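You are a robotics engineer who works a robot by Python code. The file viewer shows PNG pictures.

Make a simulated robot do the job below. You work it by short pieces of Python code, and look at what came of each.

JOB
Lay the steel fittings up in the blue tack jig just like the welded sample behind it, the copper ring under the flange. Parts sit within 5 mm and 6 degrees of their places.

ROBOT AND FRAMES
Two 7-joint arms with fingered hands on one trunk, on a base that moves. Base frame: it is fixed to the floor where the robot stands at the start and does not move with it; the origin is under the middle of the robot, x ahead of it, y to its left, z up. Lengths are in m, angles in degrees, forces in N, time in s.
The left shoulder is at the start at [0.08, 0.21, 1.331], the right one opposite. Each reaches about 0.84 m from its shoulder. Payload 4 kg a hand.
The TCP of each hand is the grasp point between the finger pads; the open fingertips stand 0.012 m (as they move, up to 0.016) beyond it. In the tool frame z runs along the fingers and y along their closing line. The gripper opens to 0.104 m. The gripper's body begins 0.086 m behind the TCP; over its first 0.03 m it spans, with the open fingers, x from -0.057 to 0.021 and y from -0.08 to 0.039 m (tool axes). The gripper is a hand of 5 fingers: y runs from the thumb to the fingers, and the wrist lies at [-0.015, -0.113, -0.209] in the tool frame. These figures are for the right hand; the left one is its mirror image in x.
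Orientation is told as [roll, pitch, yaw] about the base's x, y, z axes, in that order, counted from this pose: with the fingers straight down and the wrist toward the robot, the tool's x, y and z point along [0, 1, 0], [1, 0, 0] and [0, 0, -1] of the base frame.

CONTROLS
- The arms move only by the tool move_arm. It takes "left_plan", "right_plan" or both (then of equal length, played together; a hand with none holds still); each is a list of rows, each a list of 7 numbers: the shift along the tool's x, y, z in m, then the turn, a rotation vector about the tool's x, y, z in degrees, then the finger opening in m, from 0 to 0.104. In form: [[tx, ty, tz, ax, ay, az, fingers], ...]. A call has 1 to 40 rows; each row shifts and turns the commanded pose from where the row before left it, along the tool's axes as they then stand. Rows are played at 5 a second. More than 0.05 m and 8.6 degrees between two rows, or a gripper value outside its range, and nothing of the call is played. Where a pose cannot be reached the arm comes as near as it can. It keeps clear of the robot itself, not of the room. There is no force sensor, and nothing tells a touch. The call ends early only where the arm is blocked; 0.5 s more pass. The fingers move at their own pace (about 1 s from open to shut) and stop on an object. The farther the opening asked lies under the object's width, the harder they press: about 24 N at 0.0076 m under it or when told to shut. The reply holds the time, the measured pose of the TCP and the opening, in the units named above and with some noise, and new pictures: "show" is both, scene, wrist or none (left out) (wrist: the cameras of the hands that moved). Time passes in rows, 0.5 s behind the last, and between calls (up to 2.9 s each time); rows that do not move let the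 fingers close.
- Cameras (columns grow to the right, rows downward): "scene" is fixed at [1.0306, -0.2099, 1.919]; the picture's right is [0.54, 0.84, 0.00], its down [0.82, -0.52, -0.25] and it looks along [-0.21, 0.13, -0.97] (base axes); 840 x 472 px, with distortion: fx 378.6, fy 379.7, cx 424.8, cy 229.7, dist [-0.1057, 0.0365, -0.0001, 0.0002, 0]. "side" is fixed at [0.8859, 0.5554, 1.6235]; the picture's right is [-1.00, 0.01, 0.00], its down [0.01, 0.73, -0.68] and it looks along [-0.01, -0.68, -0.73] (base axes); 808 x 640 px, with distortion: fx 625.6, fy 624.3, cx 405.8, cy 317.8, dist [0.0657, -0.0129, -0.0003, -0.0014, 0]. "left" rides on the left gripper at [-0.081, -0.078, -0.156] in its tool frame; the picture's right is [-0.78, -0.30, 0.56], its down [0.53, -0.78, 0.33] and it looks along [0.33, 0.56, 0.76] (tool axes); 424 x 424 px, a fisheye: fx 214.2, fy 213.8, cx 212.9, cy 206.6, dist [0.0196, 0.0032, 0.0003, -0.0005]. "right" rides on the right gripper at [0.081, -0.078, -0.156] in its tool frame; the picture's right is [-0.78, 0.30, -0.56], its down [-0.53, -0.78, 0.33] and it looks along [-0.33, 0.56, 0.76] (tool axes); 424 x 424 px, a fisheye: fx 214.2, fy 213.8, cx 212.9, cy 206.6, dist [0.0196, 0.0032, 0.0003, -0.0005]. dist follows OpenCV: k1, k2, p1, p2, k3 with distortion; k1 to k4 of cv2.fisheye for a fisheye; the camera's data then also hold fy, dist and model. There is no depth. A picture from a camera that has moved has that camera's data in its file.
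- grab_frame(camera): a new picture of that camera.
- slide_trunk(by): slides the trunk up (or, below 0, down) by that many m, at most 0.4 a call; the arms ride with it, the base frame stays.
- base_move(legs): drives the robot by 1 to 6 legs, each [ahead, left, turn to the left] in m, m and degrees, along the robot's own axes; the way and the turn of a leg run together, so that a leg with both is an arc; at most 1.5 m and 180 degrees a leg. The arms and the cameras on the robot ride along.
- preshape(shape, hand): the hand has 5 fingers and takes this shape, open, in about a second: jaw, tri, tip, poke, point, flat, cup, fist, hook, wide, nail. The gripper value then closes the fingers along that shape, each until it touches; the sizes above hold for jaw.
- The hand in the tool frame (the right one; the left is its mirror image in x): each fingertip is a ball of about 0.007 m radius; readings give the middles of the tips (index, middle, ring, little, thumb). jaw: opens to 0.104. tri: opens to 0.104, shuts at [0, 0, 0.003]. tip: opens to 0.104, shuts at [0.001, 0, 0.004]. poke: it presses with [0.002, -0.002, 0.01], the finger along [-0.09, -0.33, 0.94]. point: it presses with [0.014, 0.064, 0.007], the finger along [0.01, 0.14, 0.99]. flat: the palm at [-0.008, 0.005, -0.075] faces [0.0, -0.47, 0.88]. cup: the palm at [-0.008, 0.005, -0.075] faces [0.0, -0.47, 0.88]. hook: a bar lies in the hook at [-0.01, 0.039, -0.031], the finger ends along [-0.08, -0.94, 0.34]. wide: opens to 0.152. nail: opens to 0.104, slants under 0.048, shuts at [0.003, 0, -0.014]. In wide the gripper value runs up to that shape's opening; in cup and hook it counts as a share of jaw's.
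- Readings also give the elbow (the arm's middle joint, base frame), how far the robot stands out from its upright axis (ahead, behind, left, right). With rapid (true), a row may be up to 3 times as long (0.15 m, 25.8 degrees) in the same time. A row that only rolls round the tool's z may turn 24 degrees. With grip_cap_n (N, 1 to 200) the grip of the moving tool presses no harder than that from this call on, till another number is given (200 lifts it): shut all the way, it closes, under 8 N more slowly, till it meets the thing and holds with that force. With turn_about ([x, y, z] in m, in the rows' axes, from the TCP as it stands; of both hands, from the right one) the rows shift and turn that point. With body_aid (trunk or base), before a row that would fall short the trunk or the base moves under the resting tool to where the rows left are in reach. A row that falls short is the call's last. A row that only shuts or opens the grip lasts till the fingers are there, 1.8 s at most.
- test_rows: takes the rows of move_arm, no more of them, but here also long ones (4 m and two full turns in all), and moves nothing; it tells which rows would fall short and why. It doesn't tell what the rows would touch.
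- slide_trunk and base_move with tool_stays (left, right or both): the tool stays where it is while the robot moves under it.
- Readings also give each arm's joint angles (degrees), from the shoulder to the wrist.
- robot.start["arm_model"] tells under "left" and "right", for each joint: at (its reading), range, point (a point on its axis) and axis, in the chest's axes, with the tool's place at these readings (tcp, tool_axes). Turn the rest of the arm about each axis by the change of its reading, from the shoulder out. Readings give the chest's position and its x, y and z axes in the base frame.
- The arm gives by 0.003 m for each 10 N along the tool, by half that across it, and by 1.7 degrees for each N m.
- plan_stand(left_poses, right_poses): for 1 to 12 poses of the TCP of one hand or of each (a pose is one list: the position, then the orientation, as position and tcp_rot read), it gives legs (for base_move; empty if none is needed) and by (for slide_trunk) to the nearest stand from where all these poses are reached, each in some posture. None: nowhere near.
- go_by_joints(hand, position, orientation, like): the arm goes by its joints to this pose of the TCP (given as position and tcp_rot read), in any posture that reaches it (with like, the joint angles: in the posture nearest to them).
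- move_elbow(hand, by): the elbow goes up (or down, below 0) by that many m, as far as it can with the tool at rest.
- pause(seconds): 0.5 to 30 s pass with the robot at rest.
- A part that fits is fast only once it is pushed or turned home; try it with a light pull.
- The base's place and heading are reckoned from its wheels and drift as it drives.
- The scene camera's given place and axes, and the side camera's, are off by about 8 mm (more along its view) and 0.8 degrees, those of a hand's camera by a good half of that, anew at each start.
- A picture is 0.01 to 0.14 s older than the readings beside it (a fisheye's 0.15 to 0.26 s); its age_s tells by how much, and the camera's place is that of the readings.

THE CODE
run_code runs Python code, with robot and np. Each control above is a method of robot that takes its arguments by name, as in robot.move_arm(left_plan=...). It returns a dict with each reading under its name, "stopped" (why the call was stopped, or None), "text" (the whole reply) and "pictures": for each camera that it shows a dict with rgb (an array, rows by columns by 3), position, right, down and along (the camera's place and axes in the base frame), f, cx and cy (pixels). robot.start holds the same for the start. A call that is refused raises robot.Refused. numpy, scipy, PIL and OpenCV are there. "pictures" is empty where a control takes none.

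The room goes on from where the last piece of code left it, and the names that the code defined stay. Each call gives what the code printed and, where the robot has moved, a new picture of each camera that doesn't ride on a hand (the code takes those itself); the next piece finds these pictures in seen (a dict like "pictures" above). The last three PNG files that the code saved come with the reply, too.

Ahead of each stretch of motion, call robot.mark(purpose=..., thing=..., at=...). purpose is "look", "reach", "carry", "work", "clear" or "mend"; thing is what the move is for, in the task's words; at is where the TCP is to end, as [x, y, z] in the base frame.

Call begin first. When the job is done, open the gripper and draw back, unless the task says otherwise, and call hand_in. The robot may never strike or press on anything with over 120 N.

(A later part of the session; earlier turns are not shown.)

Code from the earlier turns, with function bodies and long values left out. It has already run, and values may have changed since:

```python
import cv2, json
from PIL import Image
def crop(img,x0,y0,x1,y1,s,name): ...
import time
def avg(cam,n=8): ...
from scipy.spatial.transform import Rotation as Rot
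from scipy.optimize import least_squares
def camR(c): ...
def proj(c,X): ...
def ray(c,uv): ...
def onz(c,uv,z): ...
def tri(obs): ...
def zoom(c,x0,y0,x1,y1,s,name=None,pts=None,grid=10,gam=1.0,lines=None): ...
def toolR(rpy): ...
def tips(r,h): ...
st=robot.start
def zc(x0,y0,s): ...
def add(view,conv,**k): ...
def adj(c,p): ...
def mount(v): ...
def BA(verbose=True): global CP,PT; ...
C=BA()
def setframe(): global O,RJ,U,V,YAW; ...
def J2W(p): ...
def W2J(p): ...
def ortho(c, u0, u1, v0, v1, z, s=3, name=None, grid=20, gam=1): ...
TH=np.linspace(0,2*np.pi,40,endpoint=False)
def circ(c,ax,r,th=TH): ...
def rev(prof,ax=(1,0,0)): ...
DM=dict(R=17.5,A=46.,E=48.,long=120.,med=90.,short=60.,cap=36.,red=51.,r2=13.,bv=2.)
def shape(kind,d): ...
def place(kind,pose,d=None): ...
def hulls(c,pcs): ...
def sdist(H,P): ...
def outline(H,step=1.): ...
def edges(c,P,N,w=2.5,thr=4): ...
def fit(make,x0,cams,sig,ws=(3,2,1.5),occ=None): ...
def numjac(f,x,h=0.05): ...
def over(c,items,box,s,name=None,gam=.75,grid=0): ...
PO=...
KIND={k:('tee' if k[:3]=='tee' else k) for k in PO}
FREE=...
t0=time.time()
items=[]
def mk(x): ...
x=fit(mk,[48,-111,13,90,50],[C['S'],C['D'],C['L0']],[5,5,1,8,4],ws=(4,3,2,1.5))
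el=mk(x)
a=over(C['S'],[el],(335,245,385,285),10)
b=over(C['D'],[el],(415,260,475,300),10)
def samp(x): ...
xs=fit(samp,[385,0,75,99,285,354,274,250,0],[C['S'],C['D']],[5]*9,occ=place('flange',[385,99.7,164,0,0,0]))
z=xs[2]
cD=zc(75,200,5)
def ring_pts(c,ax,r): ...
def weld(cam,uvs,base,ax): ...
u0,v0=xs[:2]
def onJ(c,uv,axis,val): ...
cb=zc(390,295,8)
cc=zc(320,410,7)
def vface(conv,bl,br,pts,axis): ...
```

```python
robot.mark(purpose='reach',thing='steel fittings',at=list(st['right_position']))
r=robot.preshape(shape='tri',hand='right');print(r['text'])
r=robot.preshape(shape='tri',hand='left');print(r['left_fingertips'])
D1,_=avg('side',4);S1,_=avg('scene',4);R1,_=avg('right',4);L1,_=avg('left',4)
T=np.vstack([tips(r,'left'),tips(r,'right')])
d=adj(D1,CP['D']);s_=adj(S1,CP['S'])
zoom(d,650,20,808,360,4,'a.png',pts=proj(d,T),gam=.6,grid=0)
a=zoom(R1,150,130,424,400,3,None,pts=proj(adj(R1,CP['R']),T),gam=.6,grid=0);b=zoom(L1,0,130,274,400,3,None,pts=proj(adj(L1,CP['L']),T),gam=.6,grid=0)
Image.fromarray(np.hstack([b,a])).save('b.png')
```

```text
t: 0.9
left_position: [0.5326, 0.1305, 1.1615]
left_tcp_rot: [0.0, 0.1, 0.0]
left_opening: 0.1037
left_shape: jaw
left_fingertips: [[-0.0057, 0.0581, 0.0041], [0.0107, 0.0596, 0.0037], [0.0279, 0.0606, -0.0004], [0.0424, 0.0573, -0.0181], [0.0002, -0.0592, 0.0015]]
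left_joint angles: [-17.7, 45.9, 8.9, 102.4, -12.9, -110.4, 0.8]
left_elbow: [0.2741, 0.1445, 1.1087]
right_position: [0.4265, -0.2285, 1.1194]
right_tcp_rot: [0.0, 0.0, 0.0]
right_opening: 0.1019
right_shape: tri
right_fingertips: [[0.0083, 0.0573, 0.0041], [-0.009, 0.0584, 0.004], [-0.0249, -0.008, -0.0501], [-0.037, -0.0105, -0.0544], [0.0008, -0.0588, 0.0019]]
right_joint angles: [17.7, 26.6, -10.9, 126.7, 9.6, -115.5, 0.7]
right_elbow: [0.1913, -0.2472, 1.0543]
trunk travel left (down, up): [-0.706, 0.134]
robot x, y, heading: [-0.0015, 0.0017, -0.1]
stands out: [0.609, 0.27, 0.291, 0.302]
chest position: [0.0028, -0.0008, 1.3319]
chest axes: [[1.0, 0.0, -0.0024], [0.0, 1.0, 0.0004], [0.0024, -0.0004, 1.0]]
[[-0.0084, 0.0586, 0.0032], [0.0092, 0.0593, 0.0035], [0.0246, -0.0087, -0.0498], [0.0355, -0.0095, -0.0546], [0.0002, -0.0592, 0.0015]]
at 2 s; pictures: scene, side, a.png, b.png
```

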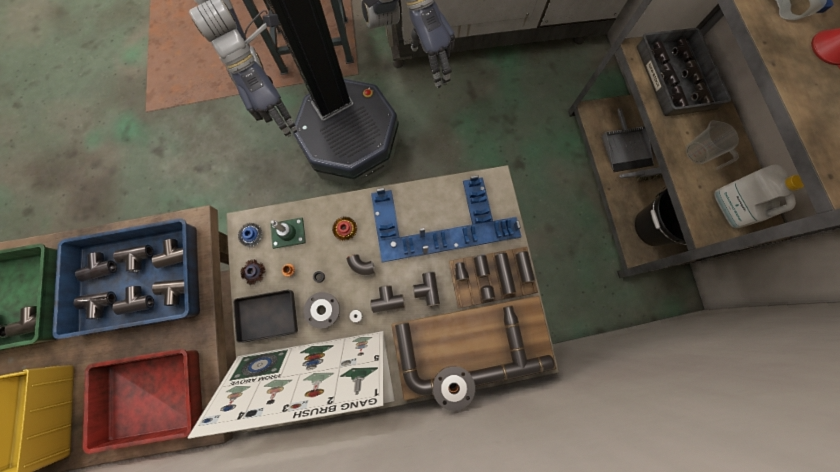

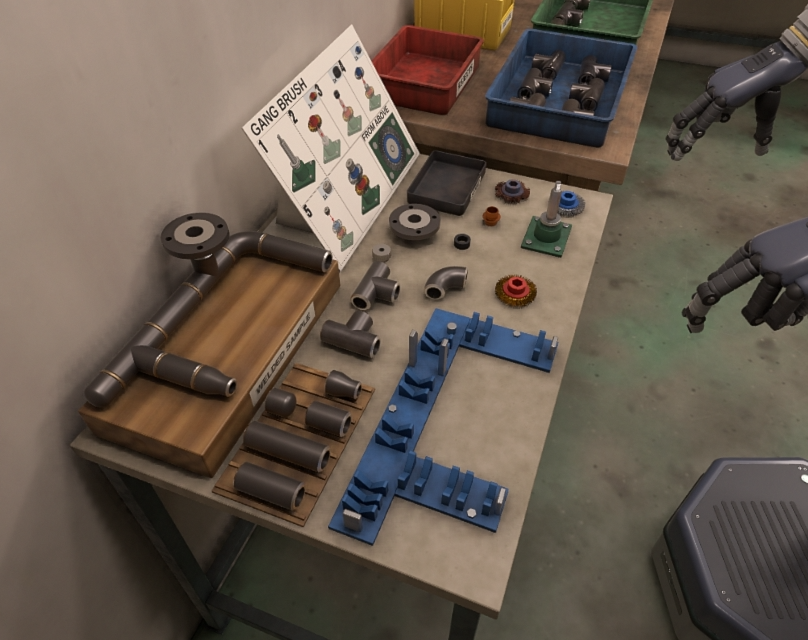

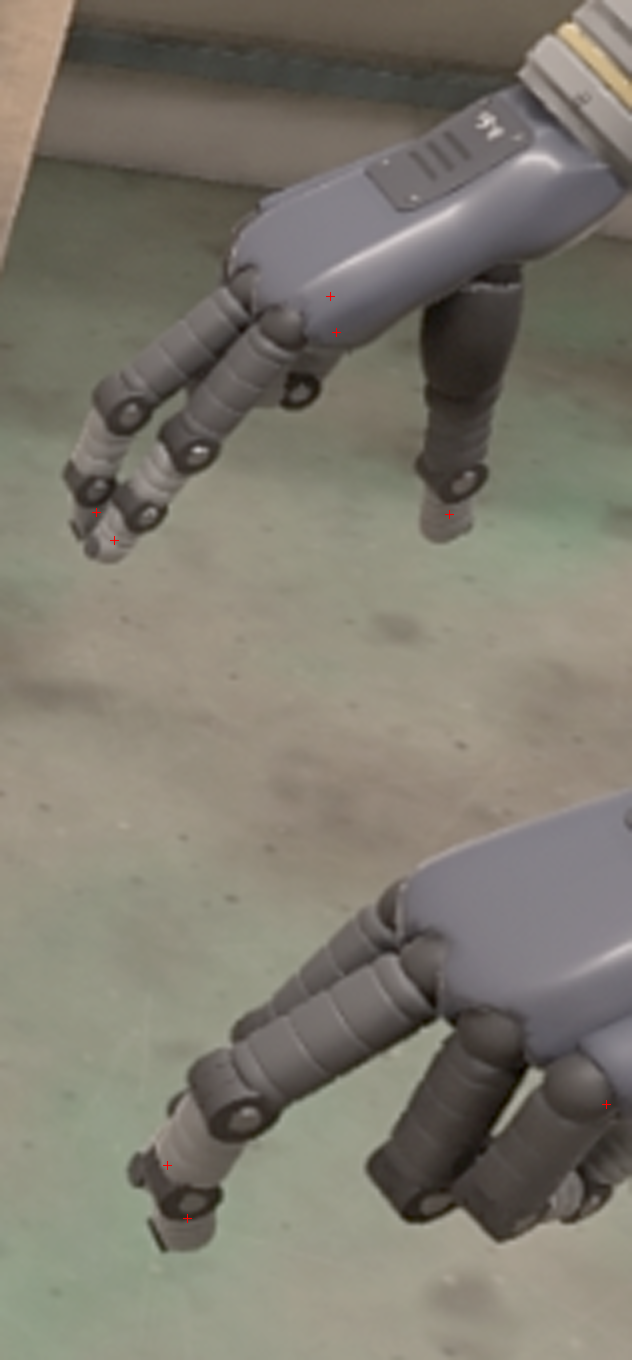

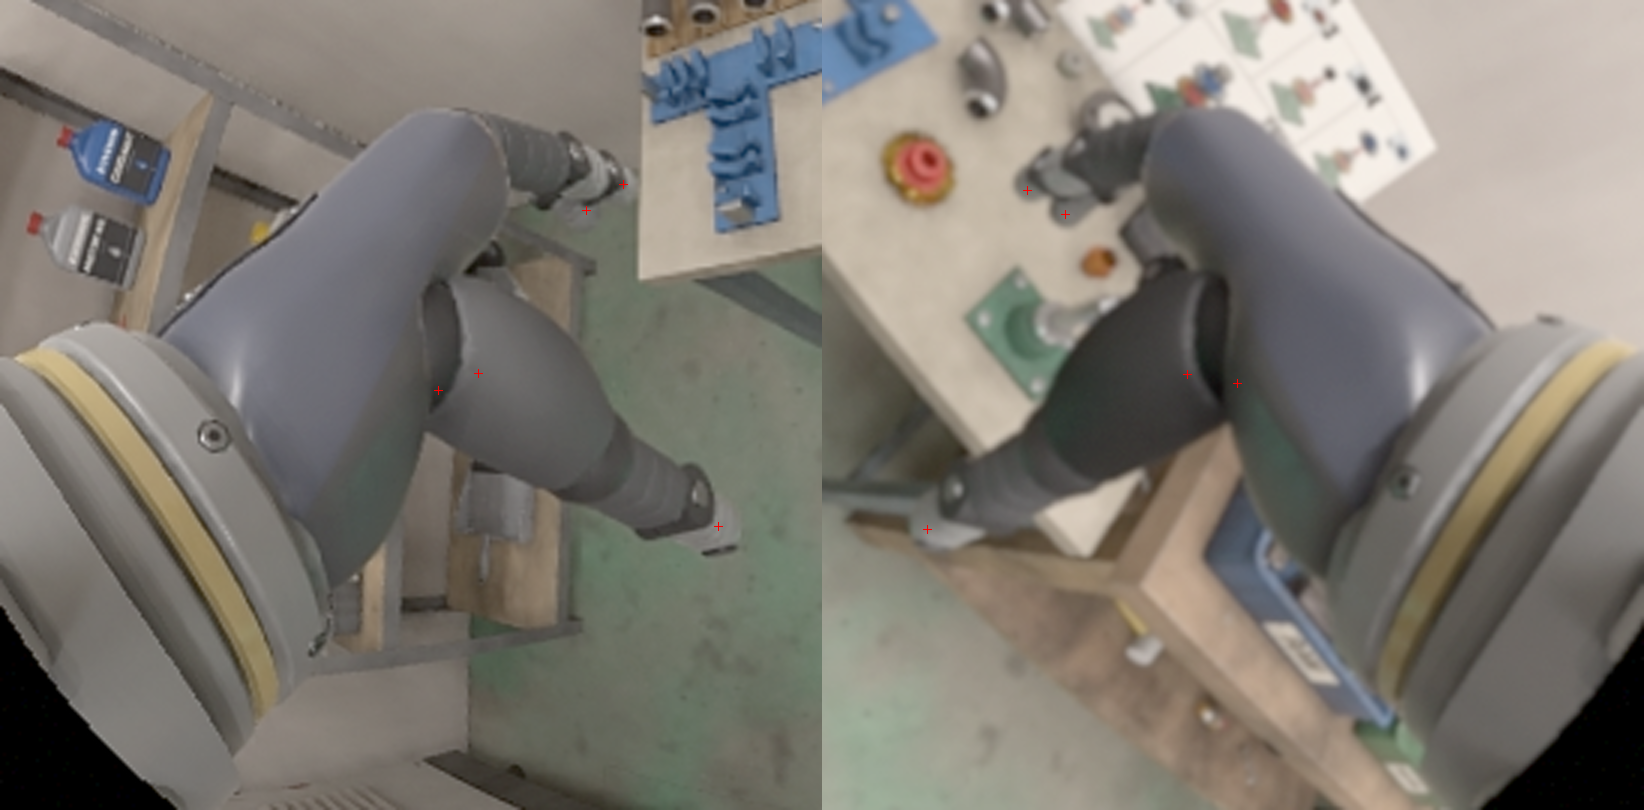

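```python
cz=zc(650,20,4)
def ontool(c,uv,r,h,xt):
    R=toolR(r[h+'_tcp_rot']);p=(c['position']-np.array(r[h+'_position']))@R;v=ray(c,uv)[0]@R
    return (p+v*(xt-p[0])/v[0])*1000
for n,p,xt in [('ringPIP',(412,1180),.028),('litPIP',(498,1200),.044),('midPIP',(232,1095),.010),('midDIP',(180,1185),.010),('midMCP',(425,965),.008),('ringMCP',(485,1040),.026),('litMCP',(578,1085),.044),('ringDIP',(570,1200),.027)]:
    print(n,ontool(d,cz(*p),r,'left',xt).round(0))
for n,p,xt in [('idxMCP',(280,325),.012),('idxPIP',(190,445),.01),('idxDIP',(138,505),.009),('idxTip',(108,540),.008),('thIP',(450,475),0),('thMCP',(460,385),0),('thBase',(472,290),0),('thTip',(446,522),0),('wrist',(590,110),-.015)]:
    print(n,ontool(d,cz(*p),r,'right',xt).round(0))
AM=st['arm_model']
def fk(h,q):
    m=AM[h];R=np.eye(3);t=np.zeros(3);P=[];A=[]
    for i in range(7):
        a=np.array(m['axis'][i]);a/=np.linalg.norm(a);p=np.array(m['point'][i])
        P.append(R@p+t);A.append(R@a)
        K=np.array([[0,-a[2],a[1]],[a[2],0,-a[0]],[-a[1],a[0],0]]);th=np.radians(q[i]-m['at'][i])
        Ri=np.eye(3)+np.sin(th)*K+(1-np.cos(th))*K@K
        t=R@(p-Ri@p)+t;R=R@Ri
    return R@np.array(m['tcp'])+t,R@np.array(m['tool_axes']).T,np.array(P),np.array(A)
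def ik(h,p,Rt,q0,it=60,cen=0.05):
    lo,hi=np.array(AM[h]['range']).T;q=np.array(q0,float);mid=(lo+hi)/2;hw=(hi-lo)/2
    for i in range(it):
        x,R,P,A=fk(h,q);e=np.r_[p-x,.3*Rot.from_matrix(Rt@R.T).as_rotvec()]
        Jm=np.vstack([np.cross(A,x-P).T,.3*A.T]);Ji=Jm.T@np.linalg.inv(Jm@Jm.T+1e-4*np.eye(6))
        g=-((q-mid)/hw)**5*(cen if i<it-8 else 0)*4
        dq=Ji@e+(np.eye(7)-Ji@Jm)@g;dq*=min(1,.3/(np.abs(dq).max()+1e-9))
        q=np.clip(q+np.degrees(dq),lo,hi)
    x,R,P,A=fk(h,q)
    return q,np.linalg.norm(p-x)+.3*Rot.from_matrix(Rt@R.T).magnitude(),np.min(np.minimum(q-lo,hi-q)),P
RZ=lambda a:Rot.from_euler('z',a,degrees=True).as_matrix()
RX=lambda a:Rot.from_euler('x',a,degrees=True).as_matrix()
RY=lambda a:Rot.from_euler('y',a,degrees=True).as_matrix()
RD=toolR([0,0,0])
def GJ(psi,lean=0,pitch=0): # tool axes in jig frame; lean about the closing line, pitch about tool x
    return RZ(psi)@RD@RY(lean)@RX(pitch)
print(GJ(90,45)[:,2],GJ(90,45)[:,0])
def chk(h,pj,Rj,base,q0=None):
    # base: u,v (mm), heading rel. jig, chest z over jig (mm)
    Rb=RZ(base[2]);p=Rb.T@(np.array(pj,float)-[base[0],base[1],base[3]])/1000
    return ik(h,p,Rb.T@Rj,q0 if q0 is not None else AM[h]['at'])
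print(W2J(st['chest position'])*1000)
```

```text
ringPIP [ 28.  26. -29.]
litPIP [ 44.  18. -40.]
midPIP [ 10.  64. -40.]
midDIP [10. 66. -9.]
midMCP [  8.  35. -77.]
ringMCP [ 26.  27. -72.]
litMCP [ 44.  17. -76.]
ringDIP [ 27. -13. -21.]
idxMCP [ 12.  32. -77.]
idxPIP [ 10.  45. -33.]
idxDIP [  9.  54. -10.]
idxTip [ 8. 59.  4.]
thIP [  0. -55. -13.]
thMCP [  0. -43. -47.]
thBase [  0. -33. -81.]
thTip [ -0. -61.   6.]
wrist [ -15.  -53. -132.]
[-0.70710678  0.         -0.70710678] [-0.70710678  0.          0.70710678]
[-797.07628463 -156.18613765  503.1222708 ]
at 2 s; pictures: none, as the robot has not moved
```

```python
POSES=[('left','med',(125,374,20),GJ(-90)),('left','medP',(0,191,38),GJ(0)),('left','cap',(174,251,21),GJ(90)),('left','capP',(0,354,38),GJ(0)),
('left','red',(103,189,21),GJ(-90)),('left','redP',(-130,285,38),GJ(-90)),('left','longP',(-110,0,38),GJ(-90)),('left','teeB',(140,-32,17),GJ(0)),('left','teeBP',(-14,285,38),GJ(0)),
('right','elbow',(41,-94,17),GJ(-38)),('right','elbowP',(-14,14,38),GJ(-45)),('right','teeA',(136,56,17),GJ(0,45)),('right','teeAP',(-3,98,73),GJ(90,-45)),
('right','ring',(10,-300,22),GJ(30)),('right','ringP',(0,98,95),GJ(40)),('right','fl',(141,-215,27),GJ(35)),('right','flP',(0,98,150),GJ(49))]
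t0=time.time()
for base in [(-600,60,0,500),(-540,60,0,500),(-540,60,0,420),(-500,60,0,500),(-540,100,0,460),(-540,20,0,460),(-580,40,10,440),(-540,60,-10,460)]:
    out=[]
    for h,n,p,R in POSES:
        q,e,m,P=chk(h,p,R,base); out.append(f"{n}:{m:.0f}"+(f"!{e*1000:.0f}" if e>.001 else ''))
    print(base,' '.join(out))
print(time.time()-t0)
```

```text
(-600, 60, 0, 500) med:0!639 medP:61 cap:0!597 capP:60 red:0!532 redP:19 longP:40 teeB:0!530 teeBP:60 elbow:37 elbowP:37 teeA:0!378 teeAP:62 ring:32 ringP:53 fl:0!428 flP:49
(-540, 60, 0, 500) med:0!472 medP:57 cap:0!449 capP:56 red:0!381 redP:12 longP:38 teeB:0!269 teeBP:57 elbow:47 elbowP:30 teeA:2 teeAP:69 ring:48 ringP:52 fl:0!28 flP:43
(-540, 60, 0, 420) med:0!414 medP:43 cap:0!459 capP:41 red:0!80 redP:10 longP:28 teeB:0!23 teeBP:42 elbow:35 elbowP:21 teeA:35 teeAP:57 ring:37 ringP:40 fl:28 flP:35
(-500, 60, 0, 500) med:0!350 medP:56 cap:0!402 capP:54 red:0!96 redP:8 longP:37 teeB:0!21 teeBP:56 elbow:44 elbowP:26 teeA:30 teeAP:61 ring:44 ringP:49 fl:30 flP:40
(-540, 100, 0, 460) med:0!391 medP:50 cap:0!534 capP:49 red:0!152 redP:10 longP:36 teeB:0!304 teeBP:50 elbow:43 elbowP:26 teeA:25 teeAP:60 ring:42 ringP:44 fl:7 flP:36
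(-540, 20, 0, 460) med:0!492 medP:50 cap:0!465 capP:47 red:0!313 redP:9 longP:29 teeB:5 teeBP:49 elbow:39 elbowP:24 teeA:20 teeAP:67 ring:43 ringP:48 fl:24 flP:41
(-580, 40, 10, 440) med:0!633 medP:52 cap:0!693 capP:51 red:0!565 redP:18 longP:34 teeB:0!376 teeBP:50 elbow:39 elbowP:24 teeA:27 teeAP:61 ring:39 ringP:43 fl:21 flP:36
(-540, 60, -10, 460) med:0!349 medP:49 cap:0!275 capP:46 red:8 redP:3 longP:29 teeB:22 teeBP:48 elbow:43 elbowP:28 teeA:0!15 teeAP:72 ring:48 ringP:50 fl:0!46 flP:43
7.94933819770813
at 2 s; pictures: none, as the robot has not moved
```

```python
def ik(h,p,Rt,q0,it=50,cen=0.05):
    lo,hi=np.array(AM[h]['range']).T;q=np.array(q0,float);mid=(lo+hi)/2;hw=(hi-lo)/2
    for i in range(it):
        x,R,P,A=fk(h,q);e=np.r_[p-x,.3*Rot.from_matrix(Rt@R.T).as_rotvec()]
        Jm=np.vstack([np.cross(A,x-P).T,.3*A.T]);Ji=Jm.T@np.linalg.inv(Jm@Jm.T+(1e-4+.3*e@e+.02*np.linalg.norm(e))*np.eye(6))
        g=-((q-mid)/hw)**5*(cen if i<it-8 else 0)*4
        dq=Ji@e+(np.eye(7)-np.linalg.pinv(Jm)@Jm)@g;dq*=min(1,.3/(np.abs(dq).max()+1e-9))
        q=np.clip(q+np.degrees(dq),lo,hi)
    x,R,P,A=fk(h,q)
    return q,np.linalg.norm(p-x)+.3*Rot.from_matrix(Rt@R.T).magnitude(),np.min(np.minimum(q-lo,hi-q)),P
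P=fk('left',AM['left']['at'])[2];print(np.linalg.norm(P[3]-P[1]),np.linalg.norm(P[5]-P[3]))
P2=POSES+[('right','teeB',(140,-32,17),GJ(0)),('right','teeBP',(-14,285,38),GJ(0)),('right','cap',(174,251,21),GJ(90)),('right','capP',(0,354,38),GJ(0)),('right','red',(103,189,21),GJ(90)),('right','redP',(-130,285,38),GJ(90)),('right','long',(133,312,20),GJ(90)),('right','longP',(-110,0,38),GJ(90))]
for base in [(-500,60,0,400),(-480,60,0,400),(-480,100,0,400),(-480,100,0,350),(-460,80,0,420),(-480,80,-10,400),(-480,140,0,380)]:
    out=[]
    for h,n,p,R in P2:
        q,e,m,P=chk(h,p,R,base); out.append(f"{h[0]}{n}:{m:.0f}"+(f"!{e*1000:.0f}" if e>.001 else ''))
    print(base,' '.join(out))
```

```text
0.3006585604967868 0.30069682406038145
(-500, 60, 0, 400) lmed:0!94 lmedP:37 lcap:0!84 lcapP:35 lred:26 lredP:1 llongP:23 lteeB:32 lteeBP:37 relbow:29 relbowP:14 rteeA:54 rteeAP:47 rring:30 rringP:33 rfl:44 rflP:29 rteeB:50 rteeBP:36 rcap:0!182 rcapP:2 rred:0!62 rredP:46 rlong:0!177 rlongP:20
(-480, 60, 0, 400) lmed:0!57 lmedP:36 lcap:0!30 lcapP:35 lred:23 lredP:0!19 llongP:23 lteeB:40 lteeBP:36 relbow:27 relbowP:12 rteeA:60 rteeAP:43 rring:28 rringP:32 rfl:42 rflP:27 rteeB:48 rteeBP:34 rcap:0!165 rcapP:14 rred:10 rredP:46 rlong:0!160 rlongP:17
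(-480, 100, 0, 400) lmed:5 lmedP:36 lcap:0!65 lcapP:36 lred:25 lredP:0!20 llongP:27 lteeB:29 lteeBP:37 relbow:30 relbowP:13 rteeA:61 rteeAP:40 rring:28 rringP:30 rfl:41 rflP:26 rteeB:48 rteeBP:31 rcap:0!147 rcapP:35 rred:22 rredP:42 rlong:0!137 rlongP:13
(-480, 100, 0, 350) lmed:17 lmedP:26 lcap:0!16 lcapP:25 lred:21 lredP:9 llongP:21 lteeB:36 lteeBP:26 relbow:22 relbowP:9 rteeA:56 rteeAP:35 rring:23 rringP:24 rfl:35 rflP:26 rteeB:40 rteeBP:24 rcap:0!132 rcapP:32 rred:30 rredP:37 rlong:0!121 rlongP:22
(-460, 80, 0, 420) lmed:12 lmedP:39 lcap:7 lcapP:39 lred:24 lredP:0!43 llongP:27 lteeB:39 lteeBP:36 relbow:30 relbowP:13 rteeA:63 rteeAP:41 rring:28 rringP:32 rfl:42 rflP:26 rteeB:50 rteeBP:32 rcap:0!143 rcapP:29 rred:25 rredP:46 rlong:0!137 rlongP:13
(-480, 80, -10, 400) lmed:16 lmedP:35 lcap:25 lcapP:34 lred:20 lredP:0!93 llongP:22 lteeB:49 lteeBP:31 relbow:30 relbowP:15 rteeA:48 rteeAP:50 rring:33 rringP:35 rfl:40 rflP:31 rteeB:52 rteeBP:38 rcap:0!193 rcapP:0!9 rred:0!89 rredP:47 rlong:0!187 rlongP:24
(-480, 140, 0, 380) lmed:20 lmedP:31 lcap:0!80 lcapP:32 lred:26 lredP:0!6 llongP:28 lteeB:16 lteeBP:32 relbow:29 relbowP:13 rteeA:56 rteeAP:36 rring:26 rringP:26 rfl:38 rflP:25 rteeB:45 rteeBP:26 rcap:0!123 rcapP:32 rred:32 rredP:36 rlong:0!104 rlongP:14
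at 2 s; pictures: none, as the robot has not moved
```

```python
TASK={
'teeB':[(h,[((140,-32,17),GJ(0)),((-14,285,38),GJ(0))]) for h in('left','right')],
'med':[('left',[((125,374,20),GJ(-90)),((0,191,38),GJ(0))])],
'cap':[('left',[((174,251,21),GJ(90)),((0,354,38),GJ(0))])],
'short':[('left',[((99,251,21),GJ(-90)),((-79,285,38),GJ(-90))]),('right',[((99,251,21),GJ(90)),((-79,285,38),GJ(90))])],
'red':[('left',[((108,189,21),GJ(-90)),((-130,285,38),GJ(-90))]),('right',[((108,189,21),GJ(90)),((-130,285,38),GJ(90))])],
'long':[('left',[((133,312,20),GJ(-90)),((-110,0,38),GJ(-90))])],
'elbow':[(h,[((41,-94,17),GJ(-38)),((-14,14,38),GJ(-45))]) for h in('left','right')],
'teeA':[('right',[((136,56,17),GJ(0,45)),((-3,98,73),GJ(90,-45))])],
'ring':[('right',[((10,-300,22),GJ(40)),((0,98,110),GJ(40))])],
'fl':[('right',[((141,-215,27),GJ(35)),((0,98,160),GJ(49))])]}
def score(base):
    o={}
    for n,alts in TASK.items():
        o[n]=[]
        for h,ps in alts:
            ms=[]
            for p,R in ps:
                q,e,m,P=chk(h,p,R,base);ms.append(m if e<.001 else -e*1000)
            o[n].append(int(min(ms)))
    return o
t0=time.time()
for base in [(-450,80,0,400),(-450,120,0,380),(-440,100,0,420),(-460,100,-8,380),(-450,140,-8,380),(-470,120,-15,380),(-430,100,0,400),(-450,60,0,360),(-460,160,-15,400),(-450,100,-5,350)]:
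    o=score(base);print(base,min(max(v) for v in o.values()),o)
print(time.time()-t0)
```

```text
(-450, 80, 0, 400) 17 {'teeB': [32, 28], 'med': [17], 'cap': [21], 'short': [0, 20], 'red': [-72, 31], 'long': [19], 'elbow': [37, 9], 'teeA': [36], 'ring': [21], 'fl': [23]}
(-450, 120, 0, 380) 15 {'teeB': [30, 23], 'med': [15], 'cap': [16], 'short': [2, 34], 'red': [-57, 36], 'long': [18], 'elbow': [36, 8], 'teeA': [31], 'ring': [20], 'fl': [24]}
(-440, 100, 0, 420) 18 {'teeB': [32, 28], 'med': [18], 'cap': [19], 'short': [0, 27], 'red': [-36, 36], 'long': [20], 'elbow': [42, 12], 'teeA': [36], 'ring': [22], 'fl': [22]}
(-460, 100, -8, 380) -11 {'teeB': [26, 29], 'med': [12], 'cap': [22], 'short': [-11, -43], 'red': [-110, 13], 'long': [15], 'elbow': [33, 11], 'teeA': [40], 'ring': [25], 'fl': [27]}
(-450, 140, -8, 380) 13 {'teeB': [25, 26], 'med': [13], 'cap': [20], 'short': [-25, 20], 'red': [-71, 28], 'long': [16], 'elbow': [35, 11], 'teeA': [36], 'ring': [24], 'fl': [27]}
(-470, 120, -15, 380) -80 {'teeB': [24, 33], 'med': [11], 'cap': [22], 'short': [-44, -103], 'red': [-119, -80], 'long': [14], 'elbow': [33, 14], 'teeA': [46], 'ring': [30], 'fl': [30]}
(-430, 100, 0, 400) 15 {'teeB': [28, 25], 'med': [15], 'cap': [22], 'short': [-18, 35], 'red': [-71, 40], 'long': [17], 'elbow': [38, 8], 'teeA': [31], 'ring': [19], 'fl': [21]}
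(-450, 60, 0, 360) 12 {'teeB': [26, 24], 'med': [12], 'cap': [22], 'short': [13, 20], 'red': [1, 32], 'long': [15], 'elbow': [29, 6], 'teeA': [34], 'ring': [19], 'fl': [24]}
(-460, 160, -15, 400) -21 {'teeB': [25, 32], 'med': [13], 'cap': [21], 'short': [-21, -68], 'red': [-3, -39], 'long': [16], 'elbow': [38, 17], 'teeA': [45], 'ring': [30], 'fl': [26]}
(-450, 100, -5, 350) 11 {'teeB': [23, 22], 'med': [11], 'cap': [20], 'short': [9, 22], 'red': [-70, 31], 'long': [14], 'elbow': [28, 7], 'teeA': [33], 'ring': [21], 'fl': [27]}
14.94469141960144
at 2 s; pictures: none, as the robot has not moved
```

```python
def box(u0,u1,v0,v1,z0,z1): return np.array([[u,v,z] for u in(u0,u1) for v in (v0,v1) for z in(z0,z1)],float)
def vblock(axis,c,mid,hw=22.5,top=26.,bot=7.,t=4.5):
    out=[]
    for s in(-1,1):
        prof=[(0,0),(0,bot),(s*(top-bot),top),(s*hw,top),(s*hw,0)]
        out.append(np.array([[mid+a,c+e,z] if axis=='v' else [c+e,mid+a,z] for a,z in prof for e in(-t,t)]))
    return out
VB_v=[43.5,61.5,133,158.5,223.5,248.5,321,340.5,358];VB_u0=[-42.5,-66,-154.5];VB_u1=[-38,-62,-101,-120.5]
def jigJ(x=None):
    x=np.zeros(12) if x is None else x
    hw=31.6+x[0];v2=285.4+x[1];zt=-5.3
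    P=[box(-hw+x[2],hw+x[2],-31.3+x[3],390.2+x[4],zt,0),box(-182+x[5],0,-31.3+x[3],31.2+x[6],zt,0),box(-173.6+x[7],0,v2-hw,v2+hw,zt,0)]
    for v in VB_v:P+=vblock('v',v,0.3)
    for u in VB_u0:P+=vblock('u',u,0)
    for u in VB_u1:P+=vblock('u',u,v2)
    P+=vblock('u',-154.2,v2,hw=17,top=26.5,bot=14)
    P+=[box(20.5,29,92.3,104.3,0,71),box(-28.5,-20.5,92.3,104.3,0,71),box(23,29,92.3,104.3,71,74),box(-28.5,-23,92.3,104.3,71,74),box(-11,11,375.5,381,0,35),box(-171,-165.3,274.5,296,0,32.5),box(-179.5,-173.8,-11,11.5,0,34)]
    return P
def Wp(P): return [J2W(p/1000) for p in P]
xj=fit(lambda x:Wp(jigJ(np.r_[x,np.zeros(4)])),np.zeros(8),[C['S'],C['D']],[2]*8,ws=(1.5,1.2));print(xj.round(2))
XJ=np.r_[xj,np.zeros(4)]
over(C['D'],[Wp(jigJ(XJ))],(320,295,570,555),5,'a.png')
for n,uv,z in [('shelf foot',(572,113),0),('shelf foot2',(622,275),0),('shelf top',(620,40),.8),('shelf top',(700,255),.8)]: print(n,(W2J(onz(C['S'],uv,z)[0])*1000).round())
for n,a,b in [('posterBL',(383,331),(340,270)),('posterTL',(383.5,405),(243,124)),('posterTR',(188,437),(353,25)),('posterBR',(238,358),(417,172))]:
    X,e=tri([(C['S'],a),(C['D'],b)]);print(n,(W2J(X)*1000).round(),e)
ortho(C['S'],-160,260,-460,40,18,2.6,'b.png',gam=.8)
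```

```text
[ 0.42 -0.02  0.28 -0.33  0.87 -0.41  1.5  -0.4 ]
shelf foot [-790. 1138. -829.]
shelf foot2 [ 176. 1139. -829.]
shelf top [-638.  962.  -29.]
shelf top [188. 962. -29.]
posterBL [227. -57.   2.] [array([-0.1, -0.1]), array([-0.2, -0. ])]
posterTL [374. -56. 264.] [array([-0.9, -1. ]), array([-1.8,  0. ])]
posterTR [ 375. -474.  255.] [array([-0.8, -1. ]), array([-1.3,  0.2])]
posterBR [ 237. -503.  -69.] [array([0.9, 1.1]), array([ 1.8, -0.5])]
at 2 s; pictures: a.png, b.png
```

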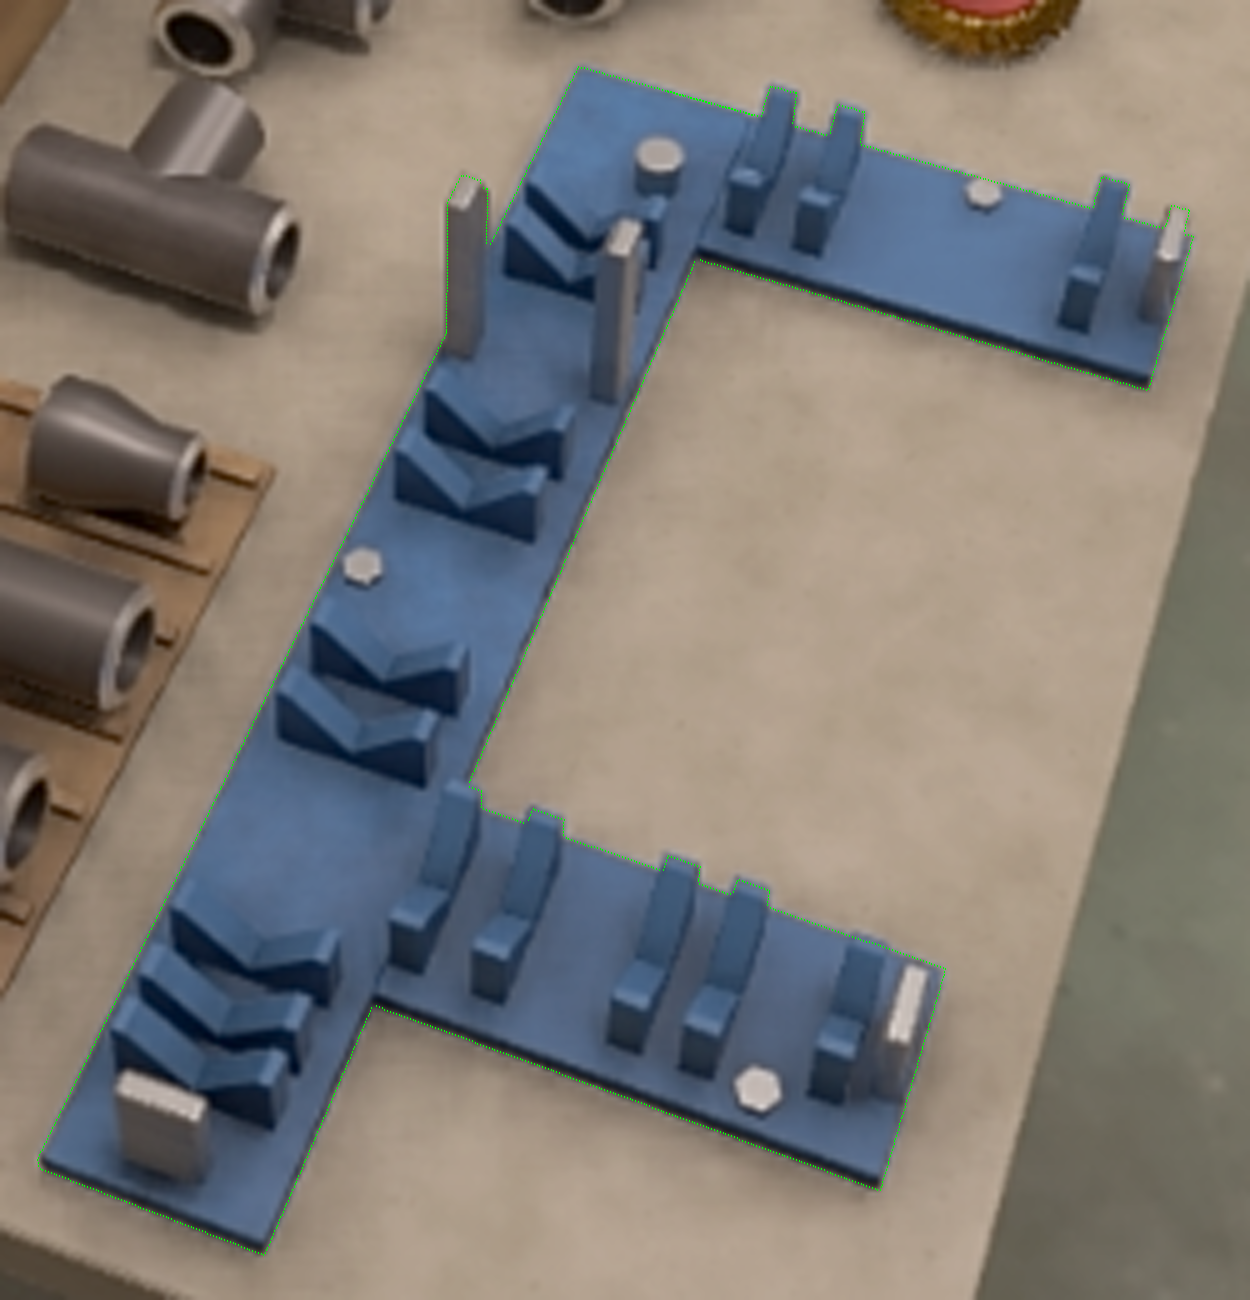

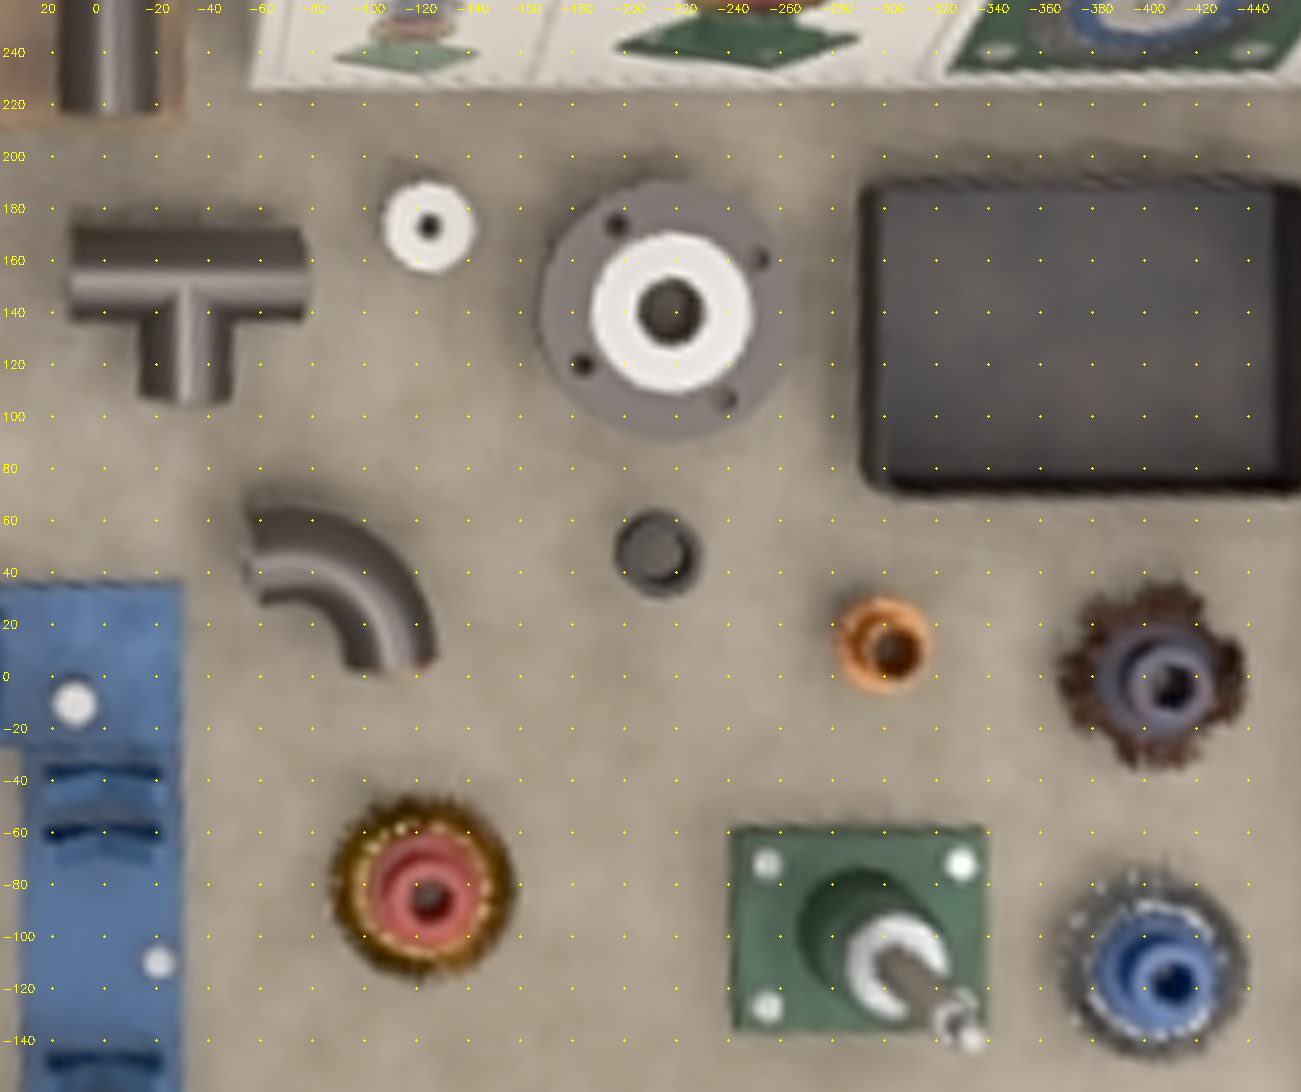

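```python
tg=J2W([-.447,.100,0])[:2]-np.array([0.0015,0.0]);th=np.radians(YAW)
leg=np.array([[np.cos(-th/2),-np.sin(-th/2)],[np.sin(-th/2),np.cos(-th/2)]])@tg*(th/2)/np.sin(th/2)
print(tg,leg)
robot.mark(purpose='reach',thing='steel tee',at=[float(v) for v in J2W([-.02,-.129,.21])])
r=robot.base_move(legs=[[float(leg[0]),float(leg[1]),float(YAW)]]);print(r['text'])
L2,_=avg('left',4);R2,_=avg('right',4)
if not r['stopped']:
    r=robot.slide_trunk(by=-0.08);print(r['text'])
L3,_=avg('left',4);R3,_=avg('right',4)
print(W2J(r['chest position'])*1000)
JIG=Wp(jigJ(XJ))
Image.fromarray(np.hstack([over(adj(L3,CP['L']),[JIG],(0,0,424,424),2),over(adj(R3,CP['R']),[JIG],(0,0,424,424),2)])).save('a.png')
```

```text
[0.42279961 0.10229083] [0.39731876 0.18385628]
t: 5.2
left_position: [0.9502, 0.0223, 1.1601]
left_tcp_rot: [0.0, 0.2, -22.5]
left_opening: 0.1019
left_shape: tri
left_fingertips: [[-0.0084, 0.0586, 0.0032], [0.0092, 0.0593, 0.0035], [0.0242, -0.0072, -0.0552], [0.0366, -0.0087, -0.0601], [0.0004, -0.0601, 0.0016]]
left_joint angles: [-17.7, 45.8, 8.9, 102.5, -12.9, -110.4, 0.8]
left_elbow: [0.7161, 0.1374, 1.107]
right_position: [0.7164, -0.2697, 1.1199]
right_tcp_rot: [0.0, 0.1, -22.6]
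right_opening: 0.1019
right_shape: tri
right_fingertips: [[0.0083, 0.0573, 0.0041], [-0.009, 0.0584, 0.004], [-0.0256, -0.0068, -0.0552], [-0.0356, -0.0079, -0.0611], [0.0017, -0.0599, 0.0016]]
right_joint angles: [17.8, 26.5, -10.8, 126.8, 9.7, -115.5, 0.6]
right_elbow: [0.4905, -0.1996, 1.0537]
trunk travel left (down, up): [-0.706, 0.134]
robot x, y, heading: [0.4068, 0.104, -22.5]
stands out: [0.609, 0.27, 0.291, 0.301]
chest position: [0.4122, 0.1028, 1.3304]
chest axes: [[0.924, -0.3823, -0.0028], [0.3823, 0.924, 0.0003], [0.0024, -0.0013, 1.0]]
t: 6.8
left_position: [0.9497, 0.0215, 1.0801]
left_tcp_rot: [0.0, 0.2, -22.5]
left_opening: 0.1019
left_shape: tri
left_fingertips: [[-0.0084, 0.0586, 0.0032], [0.0092, 0.0593, 0.0035], [0.0242, -0.0072, -0.0552], [0.0366, -0.0087, -0.0601], [0.0004, -0.0601, 0.0016]]
left_joint angles: [-17.8, 45.8, 9.0, 102.5, -12.9, -110.3, 0.8]
left_elbow: [0.7132, 0.1368, 1.0272]
right_position: [0.7161, -0.269, 1.0381]
right_tcp_rot: [0.1, 0.1, -22.6]
right_opening: 0.1019
right_shape: tri
right_fingertips: [[0.0083, 0.0573, 0.0041], [-0.009, 0.0584, 0.004], [-0.0256, -0.0068, -0.0552], [-0.0356, -0.0079, -0.0611], [0.0017, -0.0599, 0.0016]]
right_joint angles: [17.8, 26.5, -10.9, 126.7, 9.6, -115.4, 0.7]
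right_elbow: [0.4869, -0.1991, 0.9767]
trunk travel left (down, up): [-0.626, 0.214]
robot x, y, heading: [0.4068, 0.104, -22.5]
stands out: [0.608, 0.27, 0.291, 0.301]
chest position: [0.4114, 0.1034, 1.2518]
chest axes: [[0.924, -0.3824, -0.0024], [0.3824, 0.924, 0.0004], [0.002, -0.0013, 1.0]]
[-459.34469009   96.09630336  423.0222708 ]
at 7 s; pictures: scene, side, a.png
```

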